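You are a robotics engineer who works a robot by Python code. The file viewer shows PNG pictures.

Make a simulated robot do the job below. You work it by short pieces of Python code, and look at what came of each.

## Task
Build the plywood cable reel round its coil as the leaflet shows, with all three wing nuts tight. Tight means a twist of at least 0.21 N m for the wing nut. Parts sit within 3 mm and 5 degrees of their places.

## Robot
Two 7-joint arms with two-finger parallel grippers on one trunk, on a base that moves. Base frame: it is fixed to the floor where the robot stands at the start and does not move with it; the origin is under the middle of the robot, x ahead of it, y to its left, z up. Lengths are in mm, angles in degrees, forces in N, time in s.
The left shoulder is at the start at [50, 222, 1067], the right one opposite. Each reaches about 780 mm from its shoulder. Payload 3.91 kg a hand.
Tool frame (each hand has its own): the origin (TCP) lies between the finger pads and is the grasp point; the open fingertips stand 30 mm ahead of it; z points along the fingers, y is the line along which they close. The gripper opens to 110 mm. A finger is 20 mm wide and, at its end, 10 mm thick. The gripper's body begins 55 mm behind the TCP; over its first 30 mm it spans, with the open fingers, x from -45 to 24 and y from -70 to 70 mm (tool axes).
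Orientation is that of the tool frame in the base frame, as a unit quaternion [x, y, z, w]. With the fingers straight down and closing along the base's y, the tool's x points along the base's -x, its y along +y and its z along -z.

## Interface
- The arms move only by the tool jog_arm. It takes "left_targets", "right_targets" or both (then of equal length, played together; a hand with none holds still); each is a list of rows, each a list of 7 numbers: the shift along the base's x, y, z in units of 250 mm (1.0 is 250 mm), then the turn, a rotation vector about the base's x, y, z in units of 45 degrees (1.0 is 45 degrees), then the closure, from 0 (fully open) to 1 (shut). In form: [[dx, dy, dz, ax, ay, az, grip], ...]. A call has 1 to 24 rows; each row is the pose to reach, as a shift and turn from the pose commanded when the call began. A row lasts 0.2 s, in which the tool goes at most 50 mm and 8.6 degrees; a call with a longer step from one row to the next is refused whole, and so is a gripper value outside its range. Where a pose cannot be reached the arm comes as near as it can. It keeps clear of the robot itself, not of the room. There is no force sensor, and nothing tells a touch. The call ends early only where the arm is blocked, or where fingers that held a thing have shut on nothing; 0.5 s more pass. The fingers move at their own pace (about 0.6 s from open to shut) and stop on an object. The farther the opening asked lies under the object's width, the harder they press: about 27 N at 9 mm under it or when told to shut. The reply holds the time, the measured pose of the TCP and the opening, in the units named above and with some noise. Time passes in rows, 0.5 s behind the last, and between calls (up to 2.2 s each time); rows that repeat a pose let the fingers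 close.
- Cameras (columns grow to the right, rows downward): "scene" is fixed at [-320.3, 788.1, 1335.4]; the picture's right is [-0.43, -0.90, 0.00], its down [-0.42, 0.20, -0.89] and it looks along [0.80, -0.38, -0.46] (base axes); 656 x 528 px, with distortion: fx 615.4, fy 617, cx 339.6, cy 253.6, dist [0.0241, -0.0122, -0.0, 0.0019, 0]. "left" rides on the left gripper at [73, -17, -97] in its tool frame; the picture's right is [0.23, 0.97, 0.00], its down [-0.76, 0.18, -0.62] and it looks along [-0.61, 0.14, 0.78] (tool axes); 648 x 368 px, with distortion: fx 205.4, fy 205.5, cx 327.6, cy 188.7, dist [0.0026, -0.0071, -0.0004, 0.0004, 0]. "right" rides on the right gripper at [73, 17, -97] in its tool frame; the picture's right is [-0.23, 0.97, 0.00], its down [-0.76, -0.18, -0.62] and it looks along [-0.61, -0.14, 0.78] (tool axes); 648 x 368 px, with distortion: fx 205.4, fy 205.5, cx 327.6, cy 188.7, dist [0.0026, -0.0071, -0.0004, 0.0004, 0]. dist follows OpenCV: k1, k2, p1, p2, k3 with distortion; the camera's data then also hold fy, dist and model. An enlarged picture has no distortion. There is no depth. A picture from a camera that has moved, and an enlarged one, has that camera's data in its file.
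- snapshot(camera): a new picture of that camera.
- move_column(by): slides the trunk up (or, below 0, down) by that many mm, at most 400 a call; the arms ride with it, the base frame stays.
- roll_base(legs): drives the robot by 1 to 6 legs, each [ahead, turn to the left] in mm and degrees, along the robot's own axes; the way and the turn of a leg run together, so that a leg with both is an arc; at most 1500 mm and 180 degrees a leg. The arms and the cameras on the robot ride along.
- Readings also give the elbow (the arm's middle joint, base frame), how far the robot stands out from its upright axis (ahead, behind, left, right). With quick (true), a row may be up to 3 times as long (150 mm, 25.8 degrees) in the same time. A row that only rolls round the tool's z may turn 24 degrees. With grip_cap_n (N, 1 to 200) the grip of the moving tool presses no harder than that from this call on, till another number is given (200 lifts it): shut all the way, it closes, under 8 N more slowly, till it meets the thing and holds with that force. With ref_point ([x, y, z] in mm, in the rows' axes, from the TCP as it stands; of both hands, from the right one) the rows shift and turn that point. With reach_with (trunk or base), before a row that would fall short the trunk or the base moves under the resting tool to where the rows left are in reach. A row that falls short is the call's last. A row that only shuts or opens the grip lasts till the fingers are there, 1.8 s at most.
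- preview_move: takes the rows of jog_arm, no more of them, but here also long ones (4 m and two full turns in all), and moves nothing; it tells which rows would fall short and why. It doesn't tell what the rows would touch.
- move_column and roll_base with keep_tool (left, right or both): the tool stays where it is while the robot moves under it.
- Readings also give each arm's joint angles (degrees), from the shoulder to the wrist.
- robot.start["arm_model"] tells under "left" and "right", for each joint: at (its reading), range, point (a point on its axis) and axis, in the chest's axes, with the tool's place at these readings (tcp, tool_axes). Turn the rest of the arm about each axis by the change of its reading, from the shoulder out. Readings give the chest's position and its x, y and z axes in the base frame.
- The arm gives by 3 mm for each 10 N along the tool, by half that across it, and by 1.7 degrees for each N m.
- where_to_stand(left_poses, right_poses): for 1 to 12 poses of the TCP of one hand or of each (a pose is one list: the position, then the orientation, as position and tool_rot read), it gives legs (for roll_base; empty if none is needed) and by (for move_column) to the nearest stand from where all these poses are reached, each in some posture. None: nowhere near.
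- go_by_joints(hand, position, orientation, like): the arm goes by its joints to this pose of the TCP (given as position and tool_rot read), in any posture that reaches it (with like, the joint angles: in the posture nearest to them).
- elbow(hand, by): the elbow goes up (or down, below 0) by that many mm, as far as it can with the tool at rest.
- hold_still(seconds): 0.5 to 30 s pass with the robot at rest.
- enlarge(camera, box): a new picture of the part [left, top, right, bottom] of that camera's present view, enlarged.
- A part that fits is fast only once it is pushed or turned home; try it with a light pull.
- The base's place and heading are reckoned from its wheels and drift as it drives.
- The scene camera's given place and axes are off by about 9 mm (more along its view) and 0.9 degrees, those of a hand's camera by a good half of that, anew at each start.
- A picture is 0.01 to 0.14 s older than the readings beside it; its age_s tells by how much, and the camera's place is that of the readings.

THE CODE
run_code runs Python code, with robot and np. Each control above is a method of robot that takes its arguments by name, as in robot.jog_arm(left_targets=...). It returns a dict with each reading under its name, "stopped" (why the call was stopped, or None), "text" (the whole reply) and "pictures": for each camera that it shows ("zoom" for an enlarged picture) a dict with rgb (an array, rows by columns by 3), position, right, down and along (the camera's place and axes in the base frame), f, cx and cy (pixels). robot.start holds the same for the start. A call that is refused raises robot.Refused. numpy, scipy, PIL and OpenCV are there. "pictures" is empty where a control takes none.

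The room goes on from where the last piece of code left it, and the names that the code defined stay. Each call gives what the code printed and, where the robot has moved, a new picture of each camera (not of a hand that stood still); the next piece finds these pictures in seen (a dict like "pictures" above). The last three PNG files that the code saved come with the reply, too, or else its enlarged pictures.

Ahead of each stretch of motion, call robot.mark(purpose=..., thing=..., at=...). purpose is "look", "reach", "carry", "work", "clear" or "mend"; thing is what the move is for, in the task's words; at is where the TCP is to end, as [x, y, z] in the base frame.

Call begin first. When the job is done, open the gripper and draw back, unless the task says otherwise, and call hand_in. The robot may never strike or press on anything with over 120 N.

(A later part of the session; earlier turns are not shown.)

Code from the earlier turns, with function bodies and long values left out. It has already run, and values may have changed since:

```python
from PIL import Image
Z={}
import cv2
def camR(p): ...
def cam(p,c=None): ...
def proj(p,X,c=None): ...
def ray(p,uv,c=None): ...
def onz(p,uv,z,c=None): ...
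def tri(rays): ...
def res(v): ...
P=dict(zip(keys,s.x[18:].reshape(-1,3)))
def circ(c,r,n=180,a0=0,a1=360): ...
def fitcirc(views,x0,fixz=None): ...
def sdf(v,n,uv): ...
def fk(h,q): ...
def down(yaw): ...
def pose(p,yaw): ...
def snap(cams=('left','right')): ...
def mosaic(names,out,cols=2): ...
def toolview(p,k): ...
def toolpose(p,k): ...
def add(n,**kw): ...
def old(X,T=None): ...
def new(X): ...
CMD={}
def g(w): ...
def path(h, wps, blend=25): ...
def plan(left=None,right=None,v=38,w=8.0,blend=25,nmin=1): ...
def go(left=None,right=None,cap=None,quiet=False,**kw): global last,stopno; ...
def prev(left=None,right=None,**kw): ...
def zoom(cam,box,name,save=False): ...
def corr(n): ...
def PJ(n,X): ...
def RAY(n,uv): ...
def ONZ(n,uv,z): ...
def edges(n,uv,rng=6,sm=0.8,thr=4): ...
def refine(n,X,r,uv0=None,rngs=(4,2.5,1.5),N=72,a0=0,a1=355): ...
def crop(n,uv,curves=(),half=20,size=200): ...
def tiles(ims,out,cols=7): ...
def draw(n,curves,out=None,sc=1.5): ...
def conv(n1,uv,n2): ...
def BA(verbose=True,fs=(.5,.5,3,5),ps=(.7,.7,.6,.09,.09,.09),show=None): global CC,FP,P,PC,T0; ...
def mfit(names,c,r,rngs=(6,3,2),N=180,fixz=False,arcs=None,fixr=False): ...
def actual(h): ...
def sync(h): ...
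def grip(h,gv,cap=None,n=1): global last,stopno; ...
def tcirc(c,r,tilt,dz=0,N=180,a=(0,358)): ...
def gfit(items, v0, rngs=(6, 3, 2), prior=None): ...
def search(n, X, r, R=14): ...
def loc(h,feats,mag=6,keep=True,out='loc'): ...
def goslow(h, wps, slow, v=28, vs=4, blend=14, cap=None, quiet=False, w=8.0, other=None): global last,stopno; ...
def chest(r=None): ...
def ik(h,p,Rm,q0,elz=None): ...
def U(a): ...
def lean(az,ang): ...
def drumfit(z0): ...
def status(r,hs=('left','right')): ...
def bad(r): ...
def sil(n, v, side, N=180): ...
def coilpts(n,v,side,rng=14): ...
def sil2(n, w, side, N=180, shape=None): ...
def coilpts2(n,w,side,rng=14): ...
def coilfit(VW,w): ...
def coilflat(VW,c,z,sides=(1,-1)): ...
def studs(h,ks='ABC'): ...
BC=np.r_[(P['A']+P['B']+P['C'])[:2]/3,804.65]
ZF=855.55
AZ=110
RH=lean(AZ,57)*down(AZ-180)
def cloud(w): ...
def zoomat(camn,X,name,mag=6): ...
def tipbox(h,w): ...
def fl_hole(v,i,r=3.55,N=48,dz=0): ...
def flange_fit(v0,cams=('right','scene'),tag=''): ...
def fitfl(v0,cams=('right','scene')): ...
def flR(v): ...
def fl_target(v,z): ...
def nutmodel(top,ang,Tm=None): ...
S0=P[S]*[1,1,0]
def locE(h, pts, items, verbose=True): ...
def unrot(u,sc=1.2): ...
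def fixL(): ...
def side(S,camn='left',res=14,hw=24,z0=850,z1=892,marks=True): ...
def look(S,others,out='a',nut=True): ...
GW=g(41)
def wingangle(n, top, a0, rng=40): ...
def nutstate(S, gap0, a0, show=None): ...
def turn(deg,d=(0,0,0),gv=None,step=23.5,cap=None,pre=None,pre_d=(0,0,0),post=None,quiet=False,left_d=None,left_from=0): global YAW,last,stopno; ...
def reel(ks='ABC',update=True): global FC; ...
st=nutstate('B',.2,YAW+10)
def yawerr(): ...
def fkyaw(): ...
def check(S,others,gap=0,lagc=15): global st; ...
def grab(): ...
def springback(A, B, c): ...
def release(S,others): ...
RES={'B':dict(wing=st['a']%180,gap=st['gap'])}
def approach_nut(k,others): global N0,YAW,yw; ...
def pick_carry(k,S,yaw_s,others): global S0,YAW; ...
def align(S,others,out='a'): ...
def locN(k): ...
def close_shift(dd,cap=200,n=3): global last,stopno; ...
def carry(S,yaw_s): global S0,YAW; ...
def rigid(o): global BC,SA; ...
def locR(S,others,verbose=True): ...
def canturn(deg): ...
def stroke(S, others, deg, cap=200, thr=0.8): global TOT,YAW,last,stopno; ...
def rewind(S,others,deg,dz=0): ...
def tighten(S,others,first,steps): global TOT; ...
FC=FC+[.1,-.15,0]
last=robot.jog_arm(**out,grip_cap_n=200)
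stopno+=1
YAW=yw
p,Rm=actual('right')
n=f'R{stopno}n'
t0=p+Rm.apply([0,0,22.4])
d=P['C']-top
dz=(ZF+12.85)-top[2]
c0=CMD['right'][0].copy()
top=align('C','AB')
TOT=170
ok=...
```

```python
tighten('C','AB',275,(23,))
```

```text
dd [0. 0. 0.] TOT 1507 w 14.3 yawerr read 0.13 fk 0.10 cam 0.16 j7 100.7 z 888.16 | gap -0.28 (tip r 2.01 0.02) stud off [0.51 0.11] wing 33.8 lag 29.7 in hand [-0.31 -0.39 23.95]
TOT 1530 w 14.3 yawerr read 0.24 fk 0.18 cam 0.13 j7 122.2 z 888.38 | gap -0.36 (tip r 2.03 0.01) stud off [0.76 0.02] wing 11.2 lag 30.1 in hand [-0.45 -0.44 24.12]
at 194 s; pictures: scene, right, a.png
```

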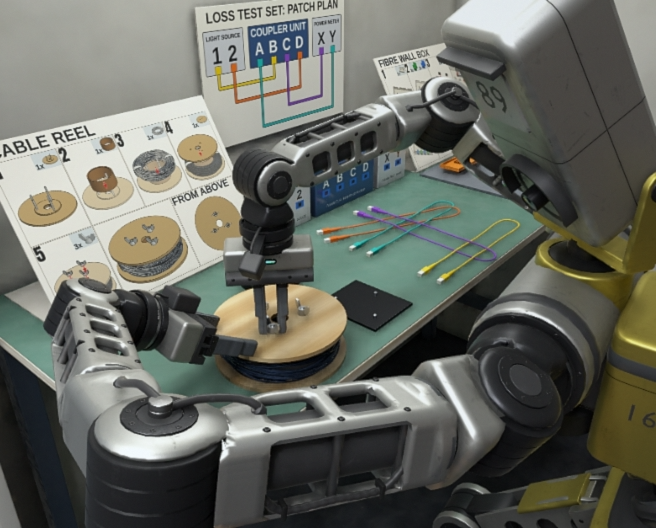

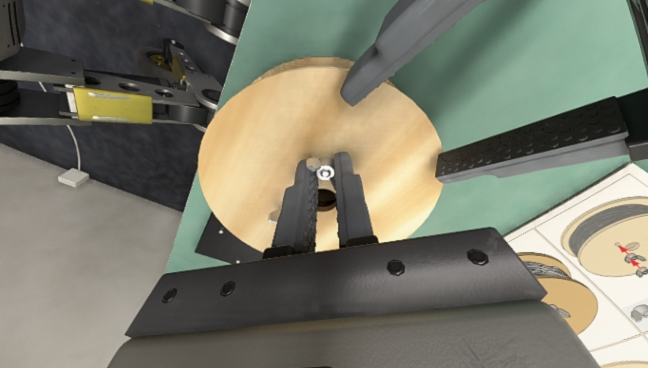

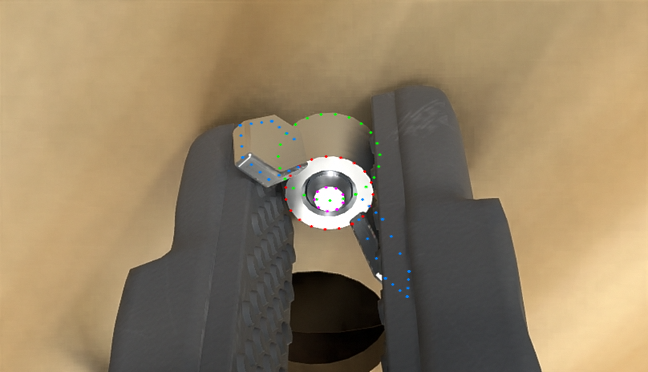

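```python
o=reel('AB',False)
turn(-12,quiet=True);TOT+=12;check('C','AB',-.35,29)
release('C','AB');RES['C']=dict(wing=st['a']%180,gap=st['gap'])
o=reel('ABC',False);Image.fromarray(Z['s_t']['rgb']).save('a.png')
```

```text
scene A [-6.58 -1.16] -6.05 0.28 False
 scene B [ 0.21 -0.22] 1.97 0.05 True
 flange [ 0.1  -0.15  0.  ] 0.24 hole [-0.08 -0.09  0.  ] 0.24
TOT 1542 w 14.4 yawerr read 0.26 fk 0.27 cam 0.35 j7 132.7 z 887.99 | gap -0.38 (tip r 2.04 0.02) stud off [0.   0.18] wing 179.5 lag 30.1 in hand [-0.26 -0.4  23.79]
right t 195.2 pos [361.6, 574.8, 887.2] err [ 2.58  0.88 -2.59] rerr [ 0.08 -0.14 -0.21] w 41.5 q [125.2, -12.3, -110.2, 69.8, 132.5, -79.7, 133.2] el [408.4, 290.0, 1115.5] chest 956.8
springback rot [-0.05 -0.07 -0.58] n 196 med 0.29
TOT 1542 w 41.5 yawerr read -0.21 fk -0.32 cam -0.37 j7 133.2 z 888.46 | gap -0.39 (tip r 2.03 0.01) stud off [ 0.53 -0.07] wing 179.2 lag 30.6 in hand [ 0.75 -0.05 24.21]
torque by camera 0.34 N m; by readings 0.31; nut went back -0.2 deg
 scene A [ 0.33 -0.4 ] 1.91 0.16 True
 scene B [ 0.16 -0.24] 1.94 0.03 True
 scene C [ 0.51 -0.05] 1.93 0.13 True
 flange [ 0.07 -0.13  0.  ] 0.25 hole [-0.07 -0.13  0.  ] 0.14
at 195 s; pictures: scene, right, a.png
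```

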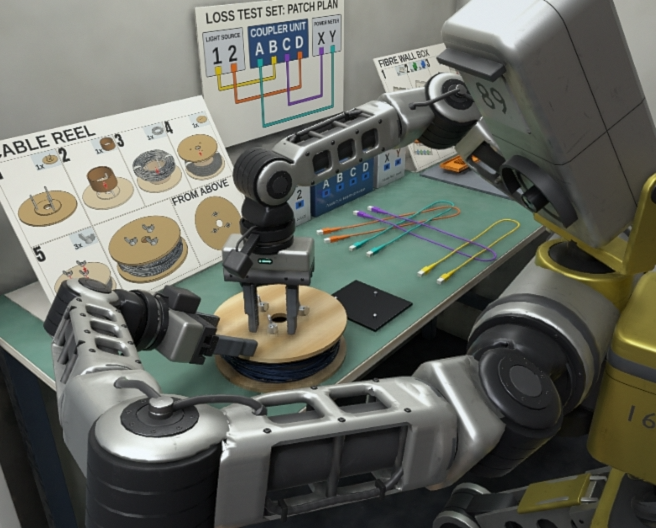

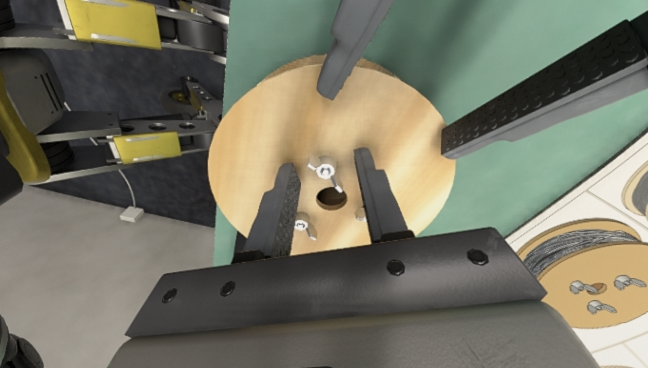

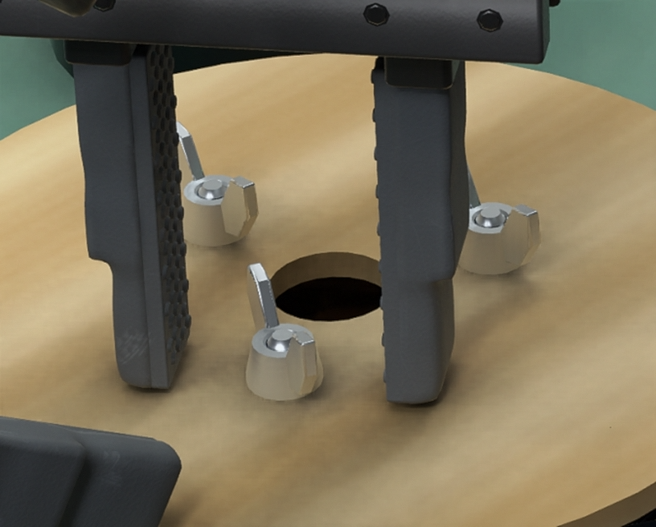

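```python
cr,cl=CMD['right'][0].copy(),CMD['left'][0].copy()
WR=[(cr+[0,0,55],down(YAW),GW),(cr+[15,-95,140],down(YAW+20),0)]
WL=[(cl+12*U(AZ)+[0,0,30],RH,CMD['left'][2]),(cl+65*U(AZ)+[0,0,45],RH,0)]
out,_=plan(left=WL,right=WR,blend=12,v=30);t=robot.preview_move(**out)['text'];print(t);assert 'every row' in t
robot.mark(purpose='clear',thing='cable reel',at=list(map(float,WR[-1][0])))
go(left=WL,right=WR,blend=12,v=30,cap=200)
snap(('left','right','scene'));o=reel('ABC')
if len(o)>1:rigid({k:v-[.05,.18,0] for k,v in o.items()})
locR('C','ABC')
for k in 'ABC':print(k,RES[k],end=' ');nutstate(k,-.35,RES[k]['wing'])
zoomat('scene',[386,556,830],'s_fin',4);zoomat('left',[386,556,835],'L_fin',3);zoomat('right',[386,556,845],'R_fin',2.5)
print('top',mfit(['s_fin','R_fin'],FC,94.72,rngs=(4,2)),'base',mfit(['s_fin'],BC,94.72,fixz=True,fixr=True,rngs=(4,2),arcs={'s_fin':(85,235)}))
draw('s_fin',[sil2('s_fin',np.r_[BC[:2],822.4,0,0],1)[40:120:2]],'a',1.3);Image.fromarray(draw('L_fin',[])[::-1,::-1]).save('b.png');draw('R_fin',[],'c',1.3);
```

```text
every row is in reach
left t 197.1 pos [330.7, 713.8, 922.5] err [ 1.38  1.02 -1.05] rerr [-0.05  0.09  0.14] w 109.7 q [-59.0, 116.4, 59.6, 83.6, 160.2, -84.4, -86.9] el [-1.7, 777.8, 1023.3] chest 957.3
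right t 197.1 pos [376.5, 478.8, 1027.8] err [ 2.48 -0.12 -1.99] rerr [ 0.23 -0.02 -0.02] w 110.0 q [136.3, 5.7, -97.9, 78.8, 135.5, -96.3, 113.9] el [424.4, 196.1, 1170.2] chest 957.3
 scene A [ 0.35 -0.38] 1.94 0.2 True
 scene B [ 0.22 -0.21] 1.96 0.19 True
 scene C [ 0.82 -0.33] 2.19 0.19 False
 flange [ 0.29 -0.24  0.  ] 0.24 hole [ 0.16 -0.24  0.  ] 0.21
reel [386.91 555.38  24.09] [ 0.02  0.03 -0.02 -0.03]
locR [ 0.96 -0.22 -0.43  0.01  0.13  0.02 -0.32 -0.26] res [-0.  -0.3  0.1 -0.1 -0.3  0.1] actual [ 374.83  479.51 1027.34] -cmd [ 0.81  0.59 -2.45] [ 0.29 -0.08 -0.02]
A {'wing': np.float64(11.0), 'gap': np.float64(-0.3395137219515618)} gap -0.78 (tip r 2.24 0.25) stud off [0.2  0.17] wing 11.5 lag 22.5 in hand [-25.06  95.46 163.65]
B {'wing': np.float64(11.72902723974687), 'gap': np.float64(-0.32975104852448567)} gap -0.19 (tip r 2.05 0.12) stud off [-0.05 -0.03] wing 13.0 lag 24.0 in hand [ -0.32  42.12 163.36]
C {'wing': np.float64(179.25), 'gap': np.float64(-0.3875995314631382)} gap -0.22 (tip r 2.01 0.04) stud off [-0.05  0.01] wing 0.0 lag 11.0 in hand [ 33.49  90.23 163.6 ]
top (array([386.43, 555.45, 855.54]), np.float64(94.67), 0.27, 310) base (array([387.2 , 555.5 , 804.65]), np.float64(94.72), 0.23, 180)
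at 197 s; pictures: scene, right, left, a.png, b.png, c.png
```

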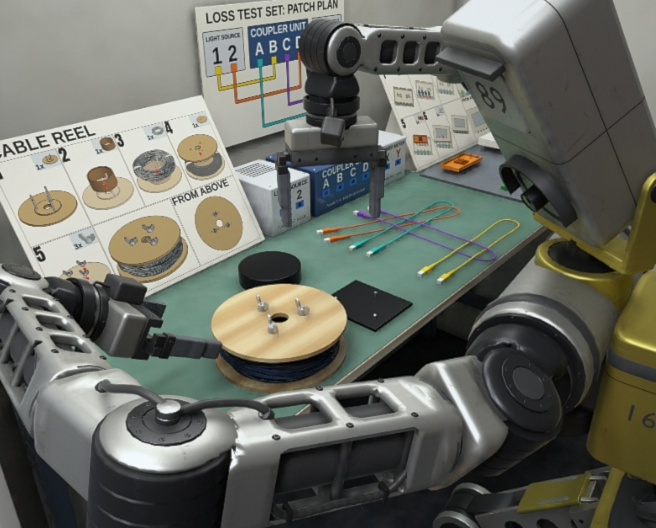

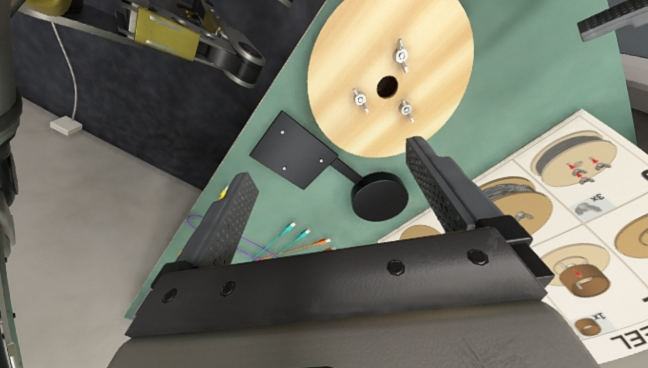

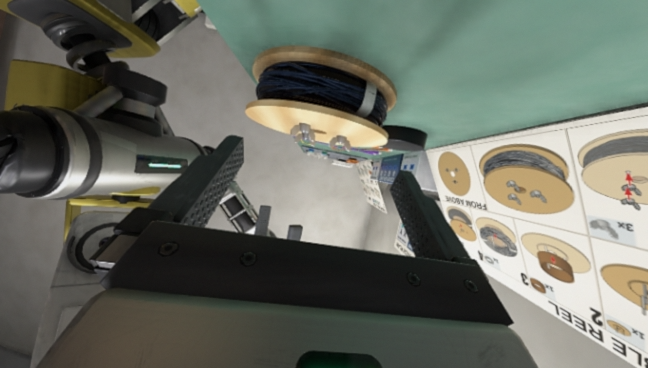

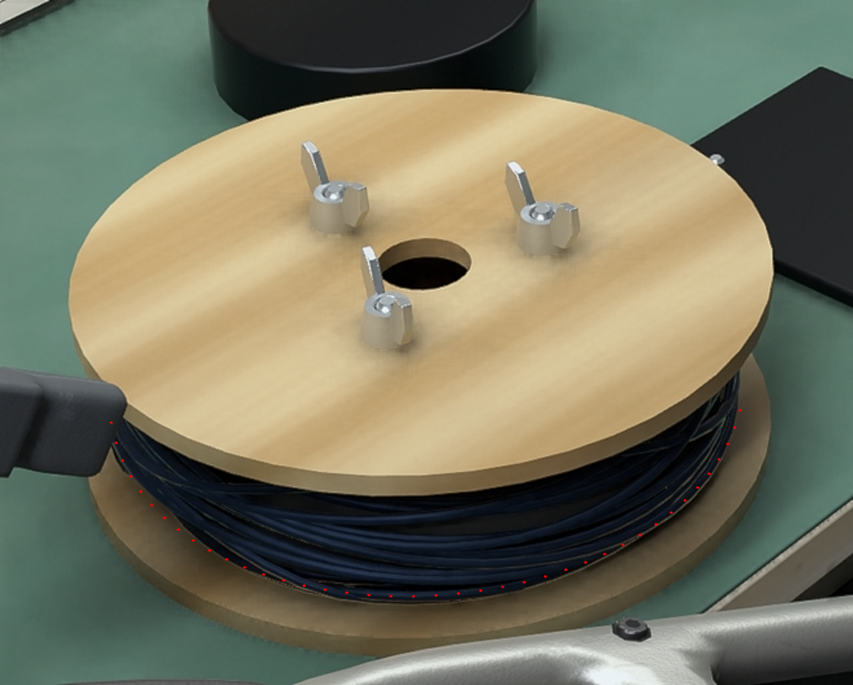

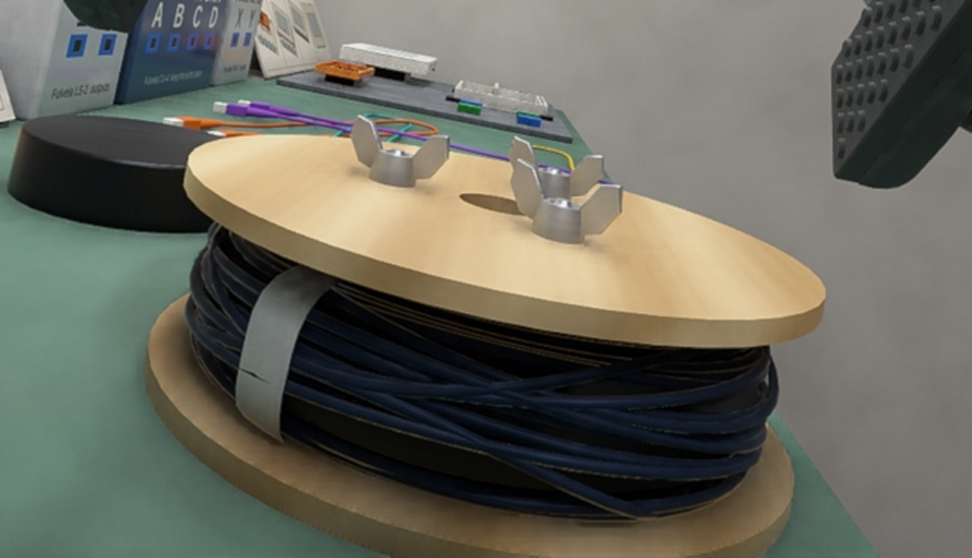

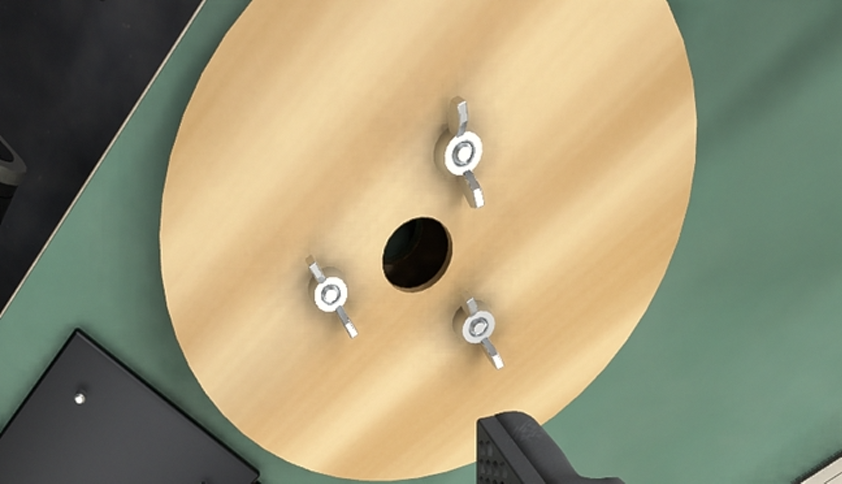

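```python
zoomat('scene',[386,556,825],'s_end',4.2)
print([(Z[n]['cx'],Z[n]['cy'],Z[n]['f']) for n in('s23_reel','s_end')])
ga,gb=[cv2.cvtColor(np.ascontiguousarray(Z[n]['rgb']),cv2.COLOR_RGB2GRAY).astype(np.float32) for n in('s23_reel','s_end')]
hp=lambda x:(lambda l:l-cv2.GaussianBlur(l,(0,0),5))(np.log(cv2.GaussianBlur(x,(0,0),1)+8))
m=np.zeros(ga.shape,np.uint8);cv2.fillPoly(m,[(np.array([(170,500),(420,530),(650,470),(735,400),(720,470),(600,570),(420,595),(260,575)])/1.3).astype(np.int32)],255)
cc,W=cv2.findTransformECC(hp(ga),hp(gb),np.eye(2,3,dtype=np.float32),cv2.MOTION_TRANSLATION,(3,200,1e-6),m,1)
u=np.array([330,425.]);print(cc,W[:,2],'coil moved',ONZ('s_end',u+W[:,2],822)-ONZ('s23_reel',u,822),'base moved',BC[:2]-[386.34,556.13])
Image.fromarray(np.hstack([Z['s23_reel']['rgb'],Z['s_end']['rgb']])).save('a.png')
```

```text
[(578.2, -81.5, 2585.7), (578.2, -81.5, 2585.7)]
0.9447879932740837 [ 1.72 -1.27] coil moved [ 0.36 -0.71  0.  ] base moved [ 0.57 -0.75]
at 197 s; pictures: a.png
```

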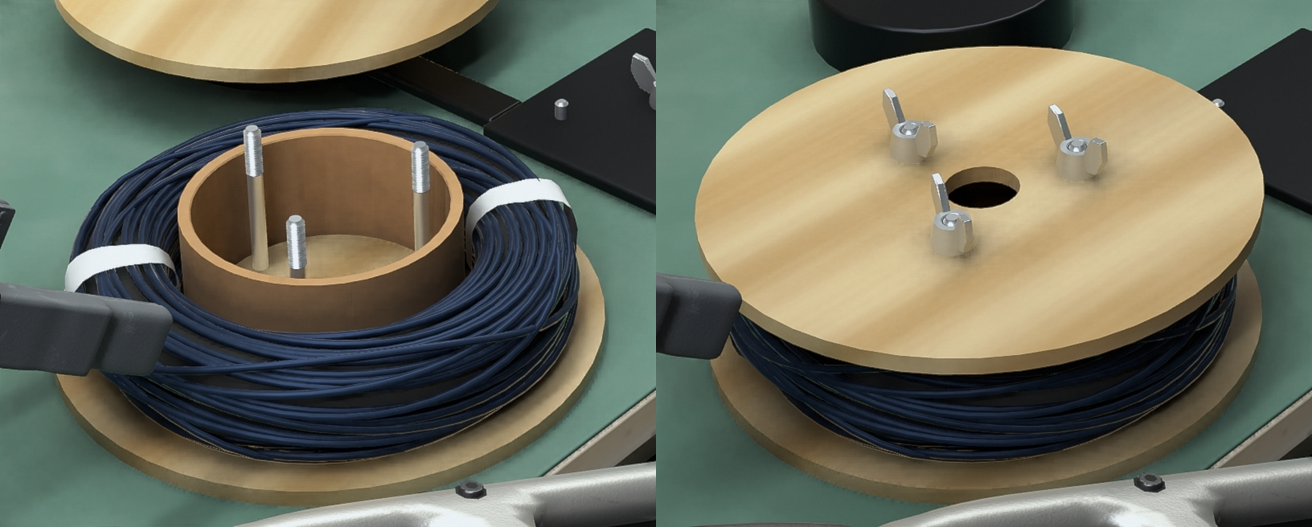

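Request:
hand_in()

```text
Handed in.
```

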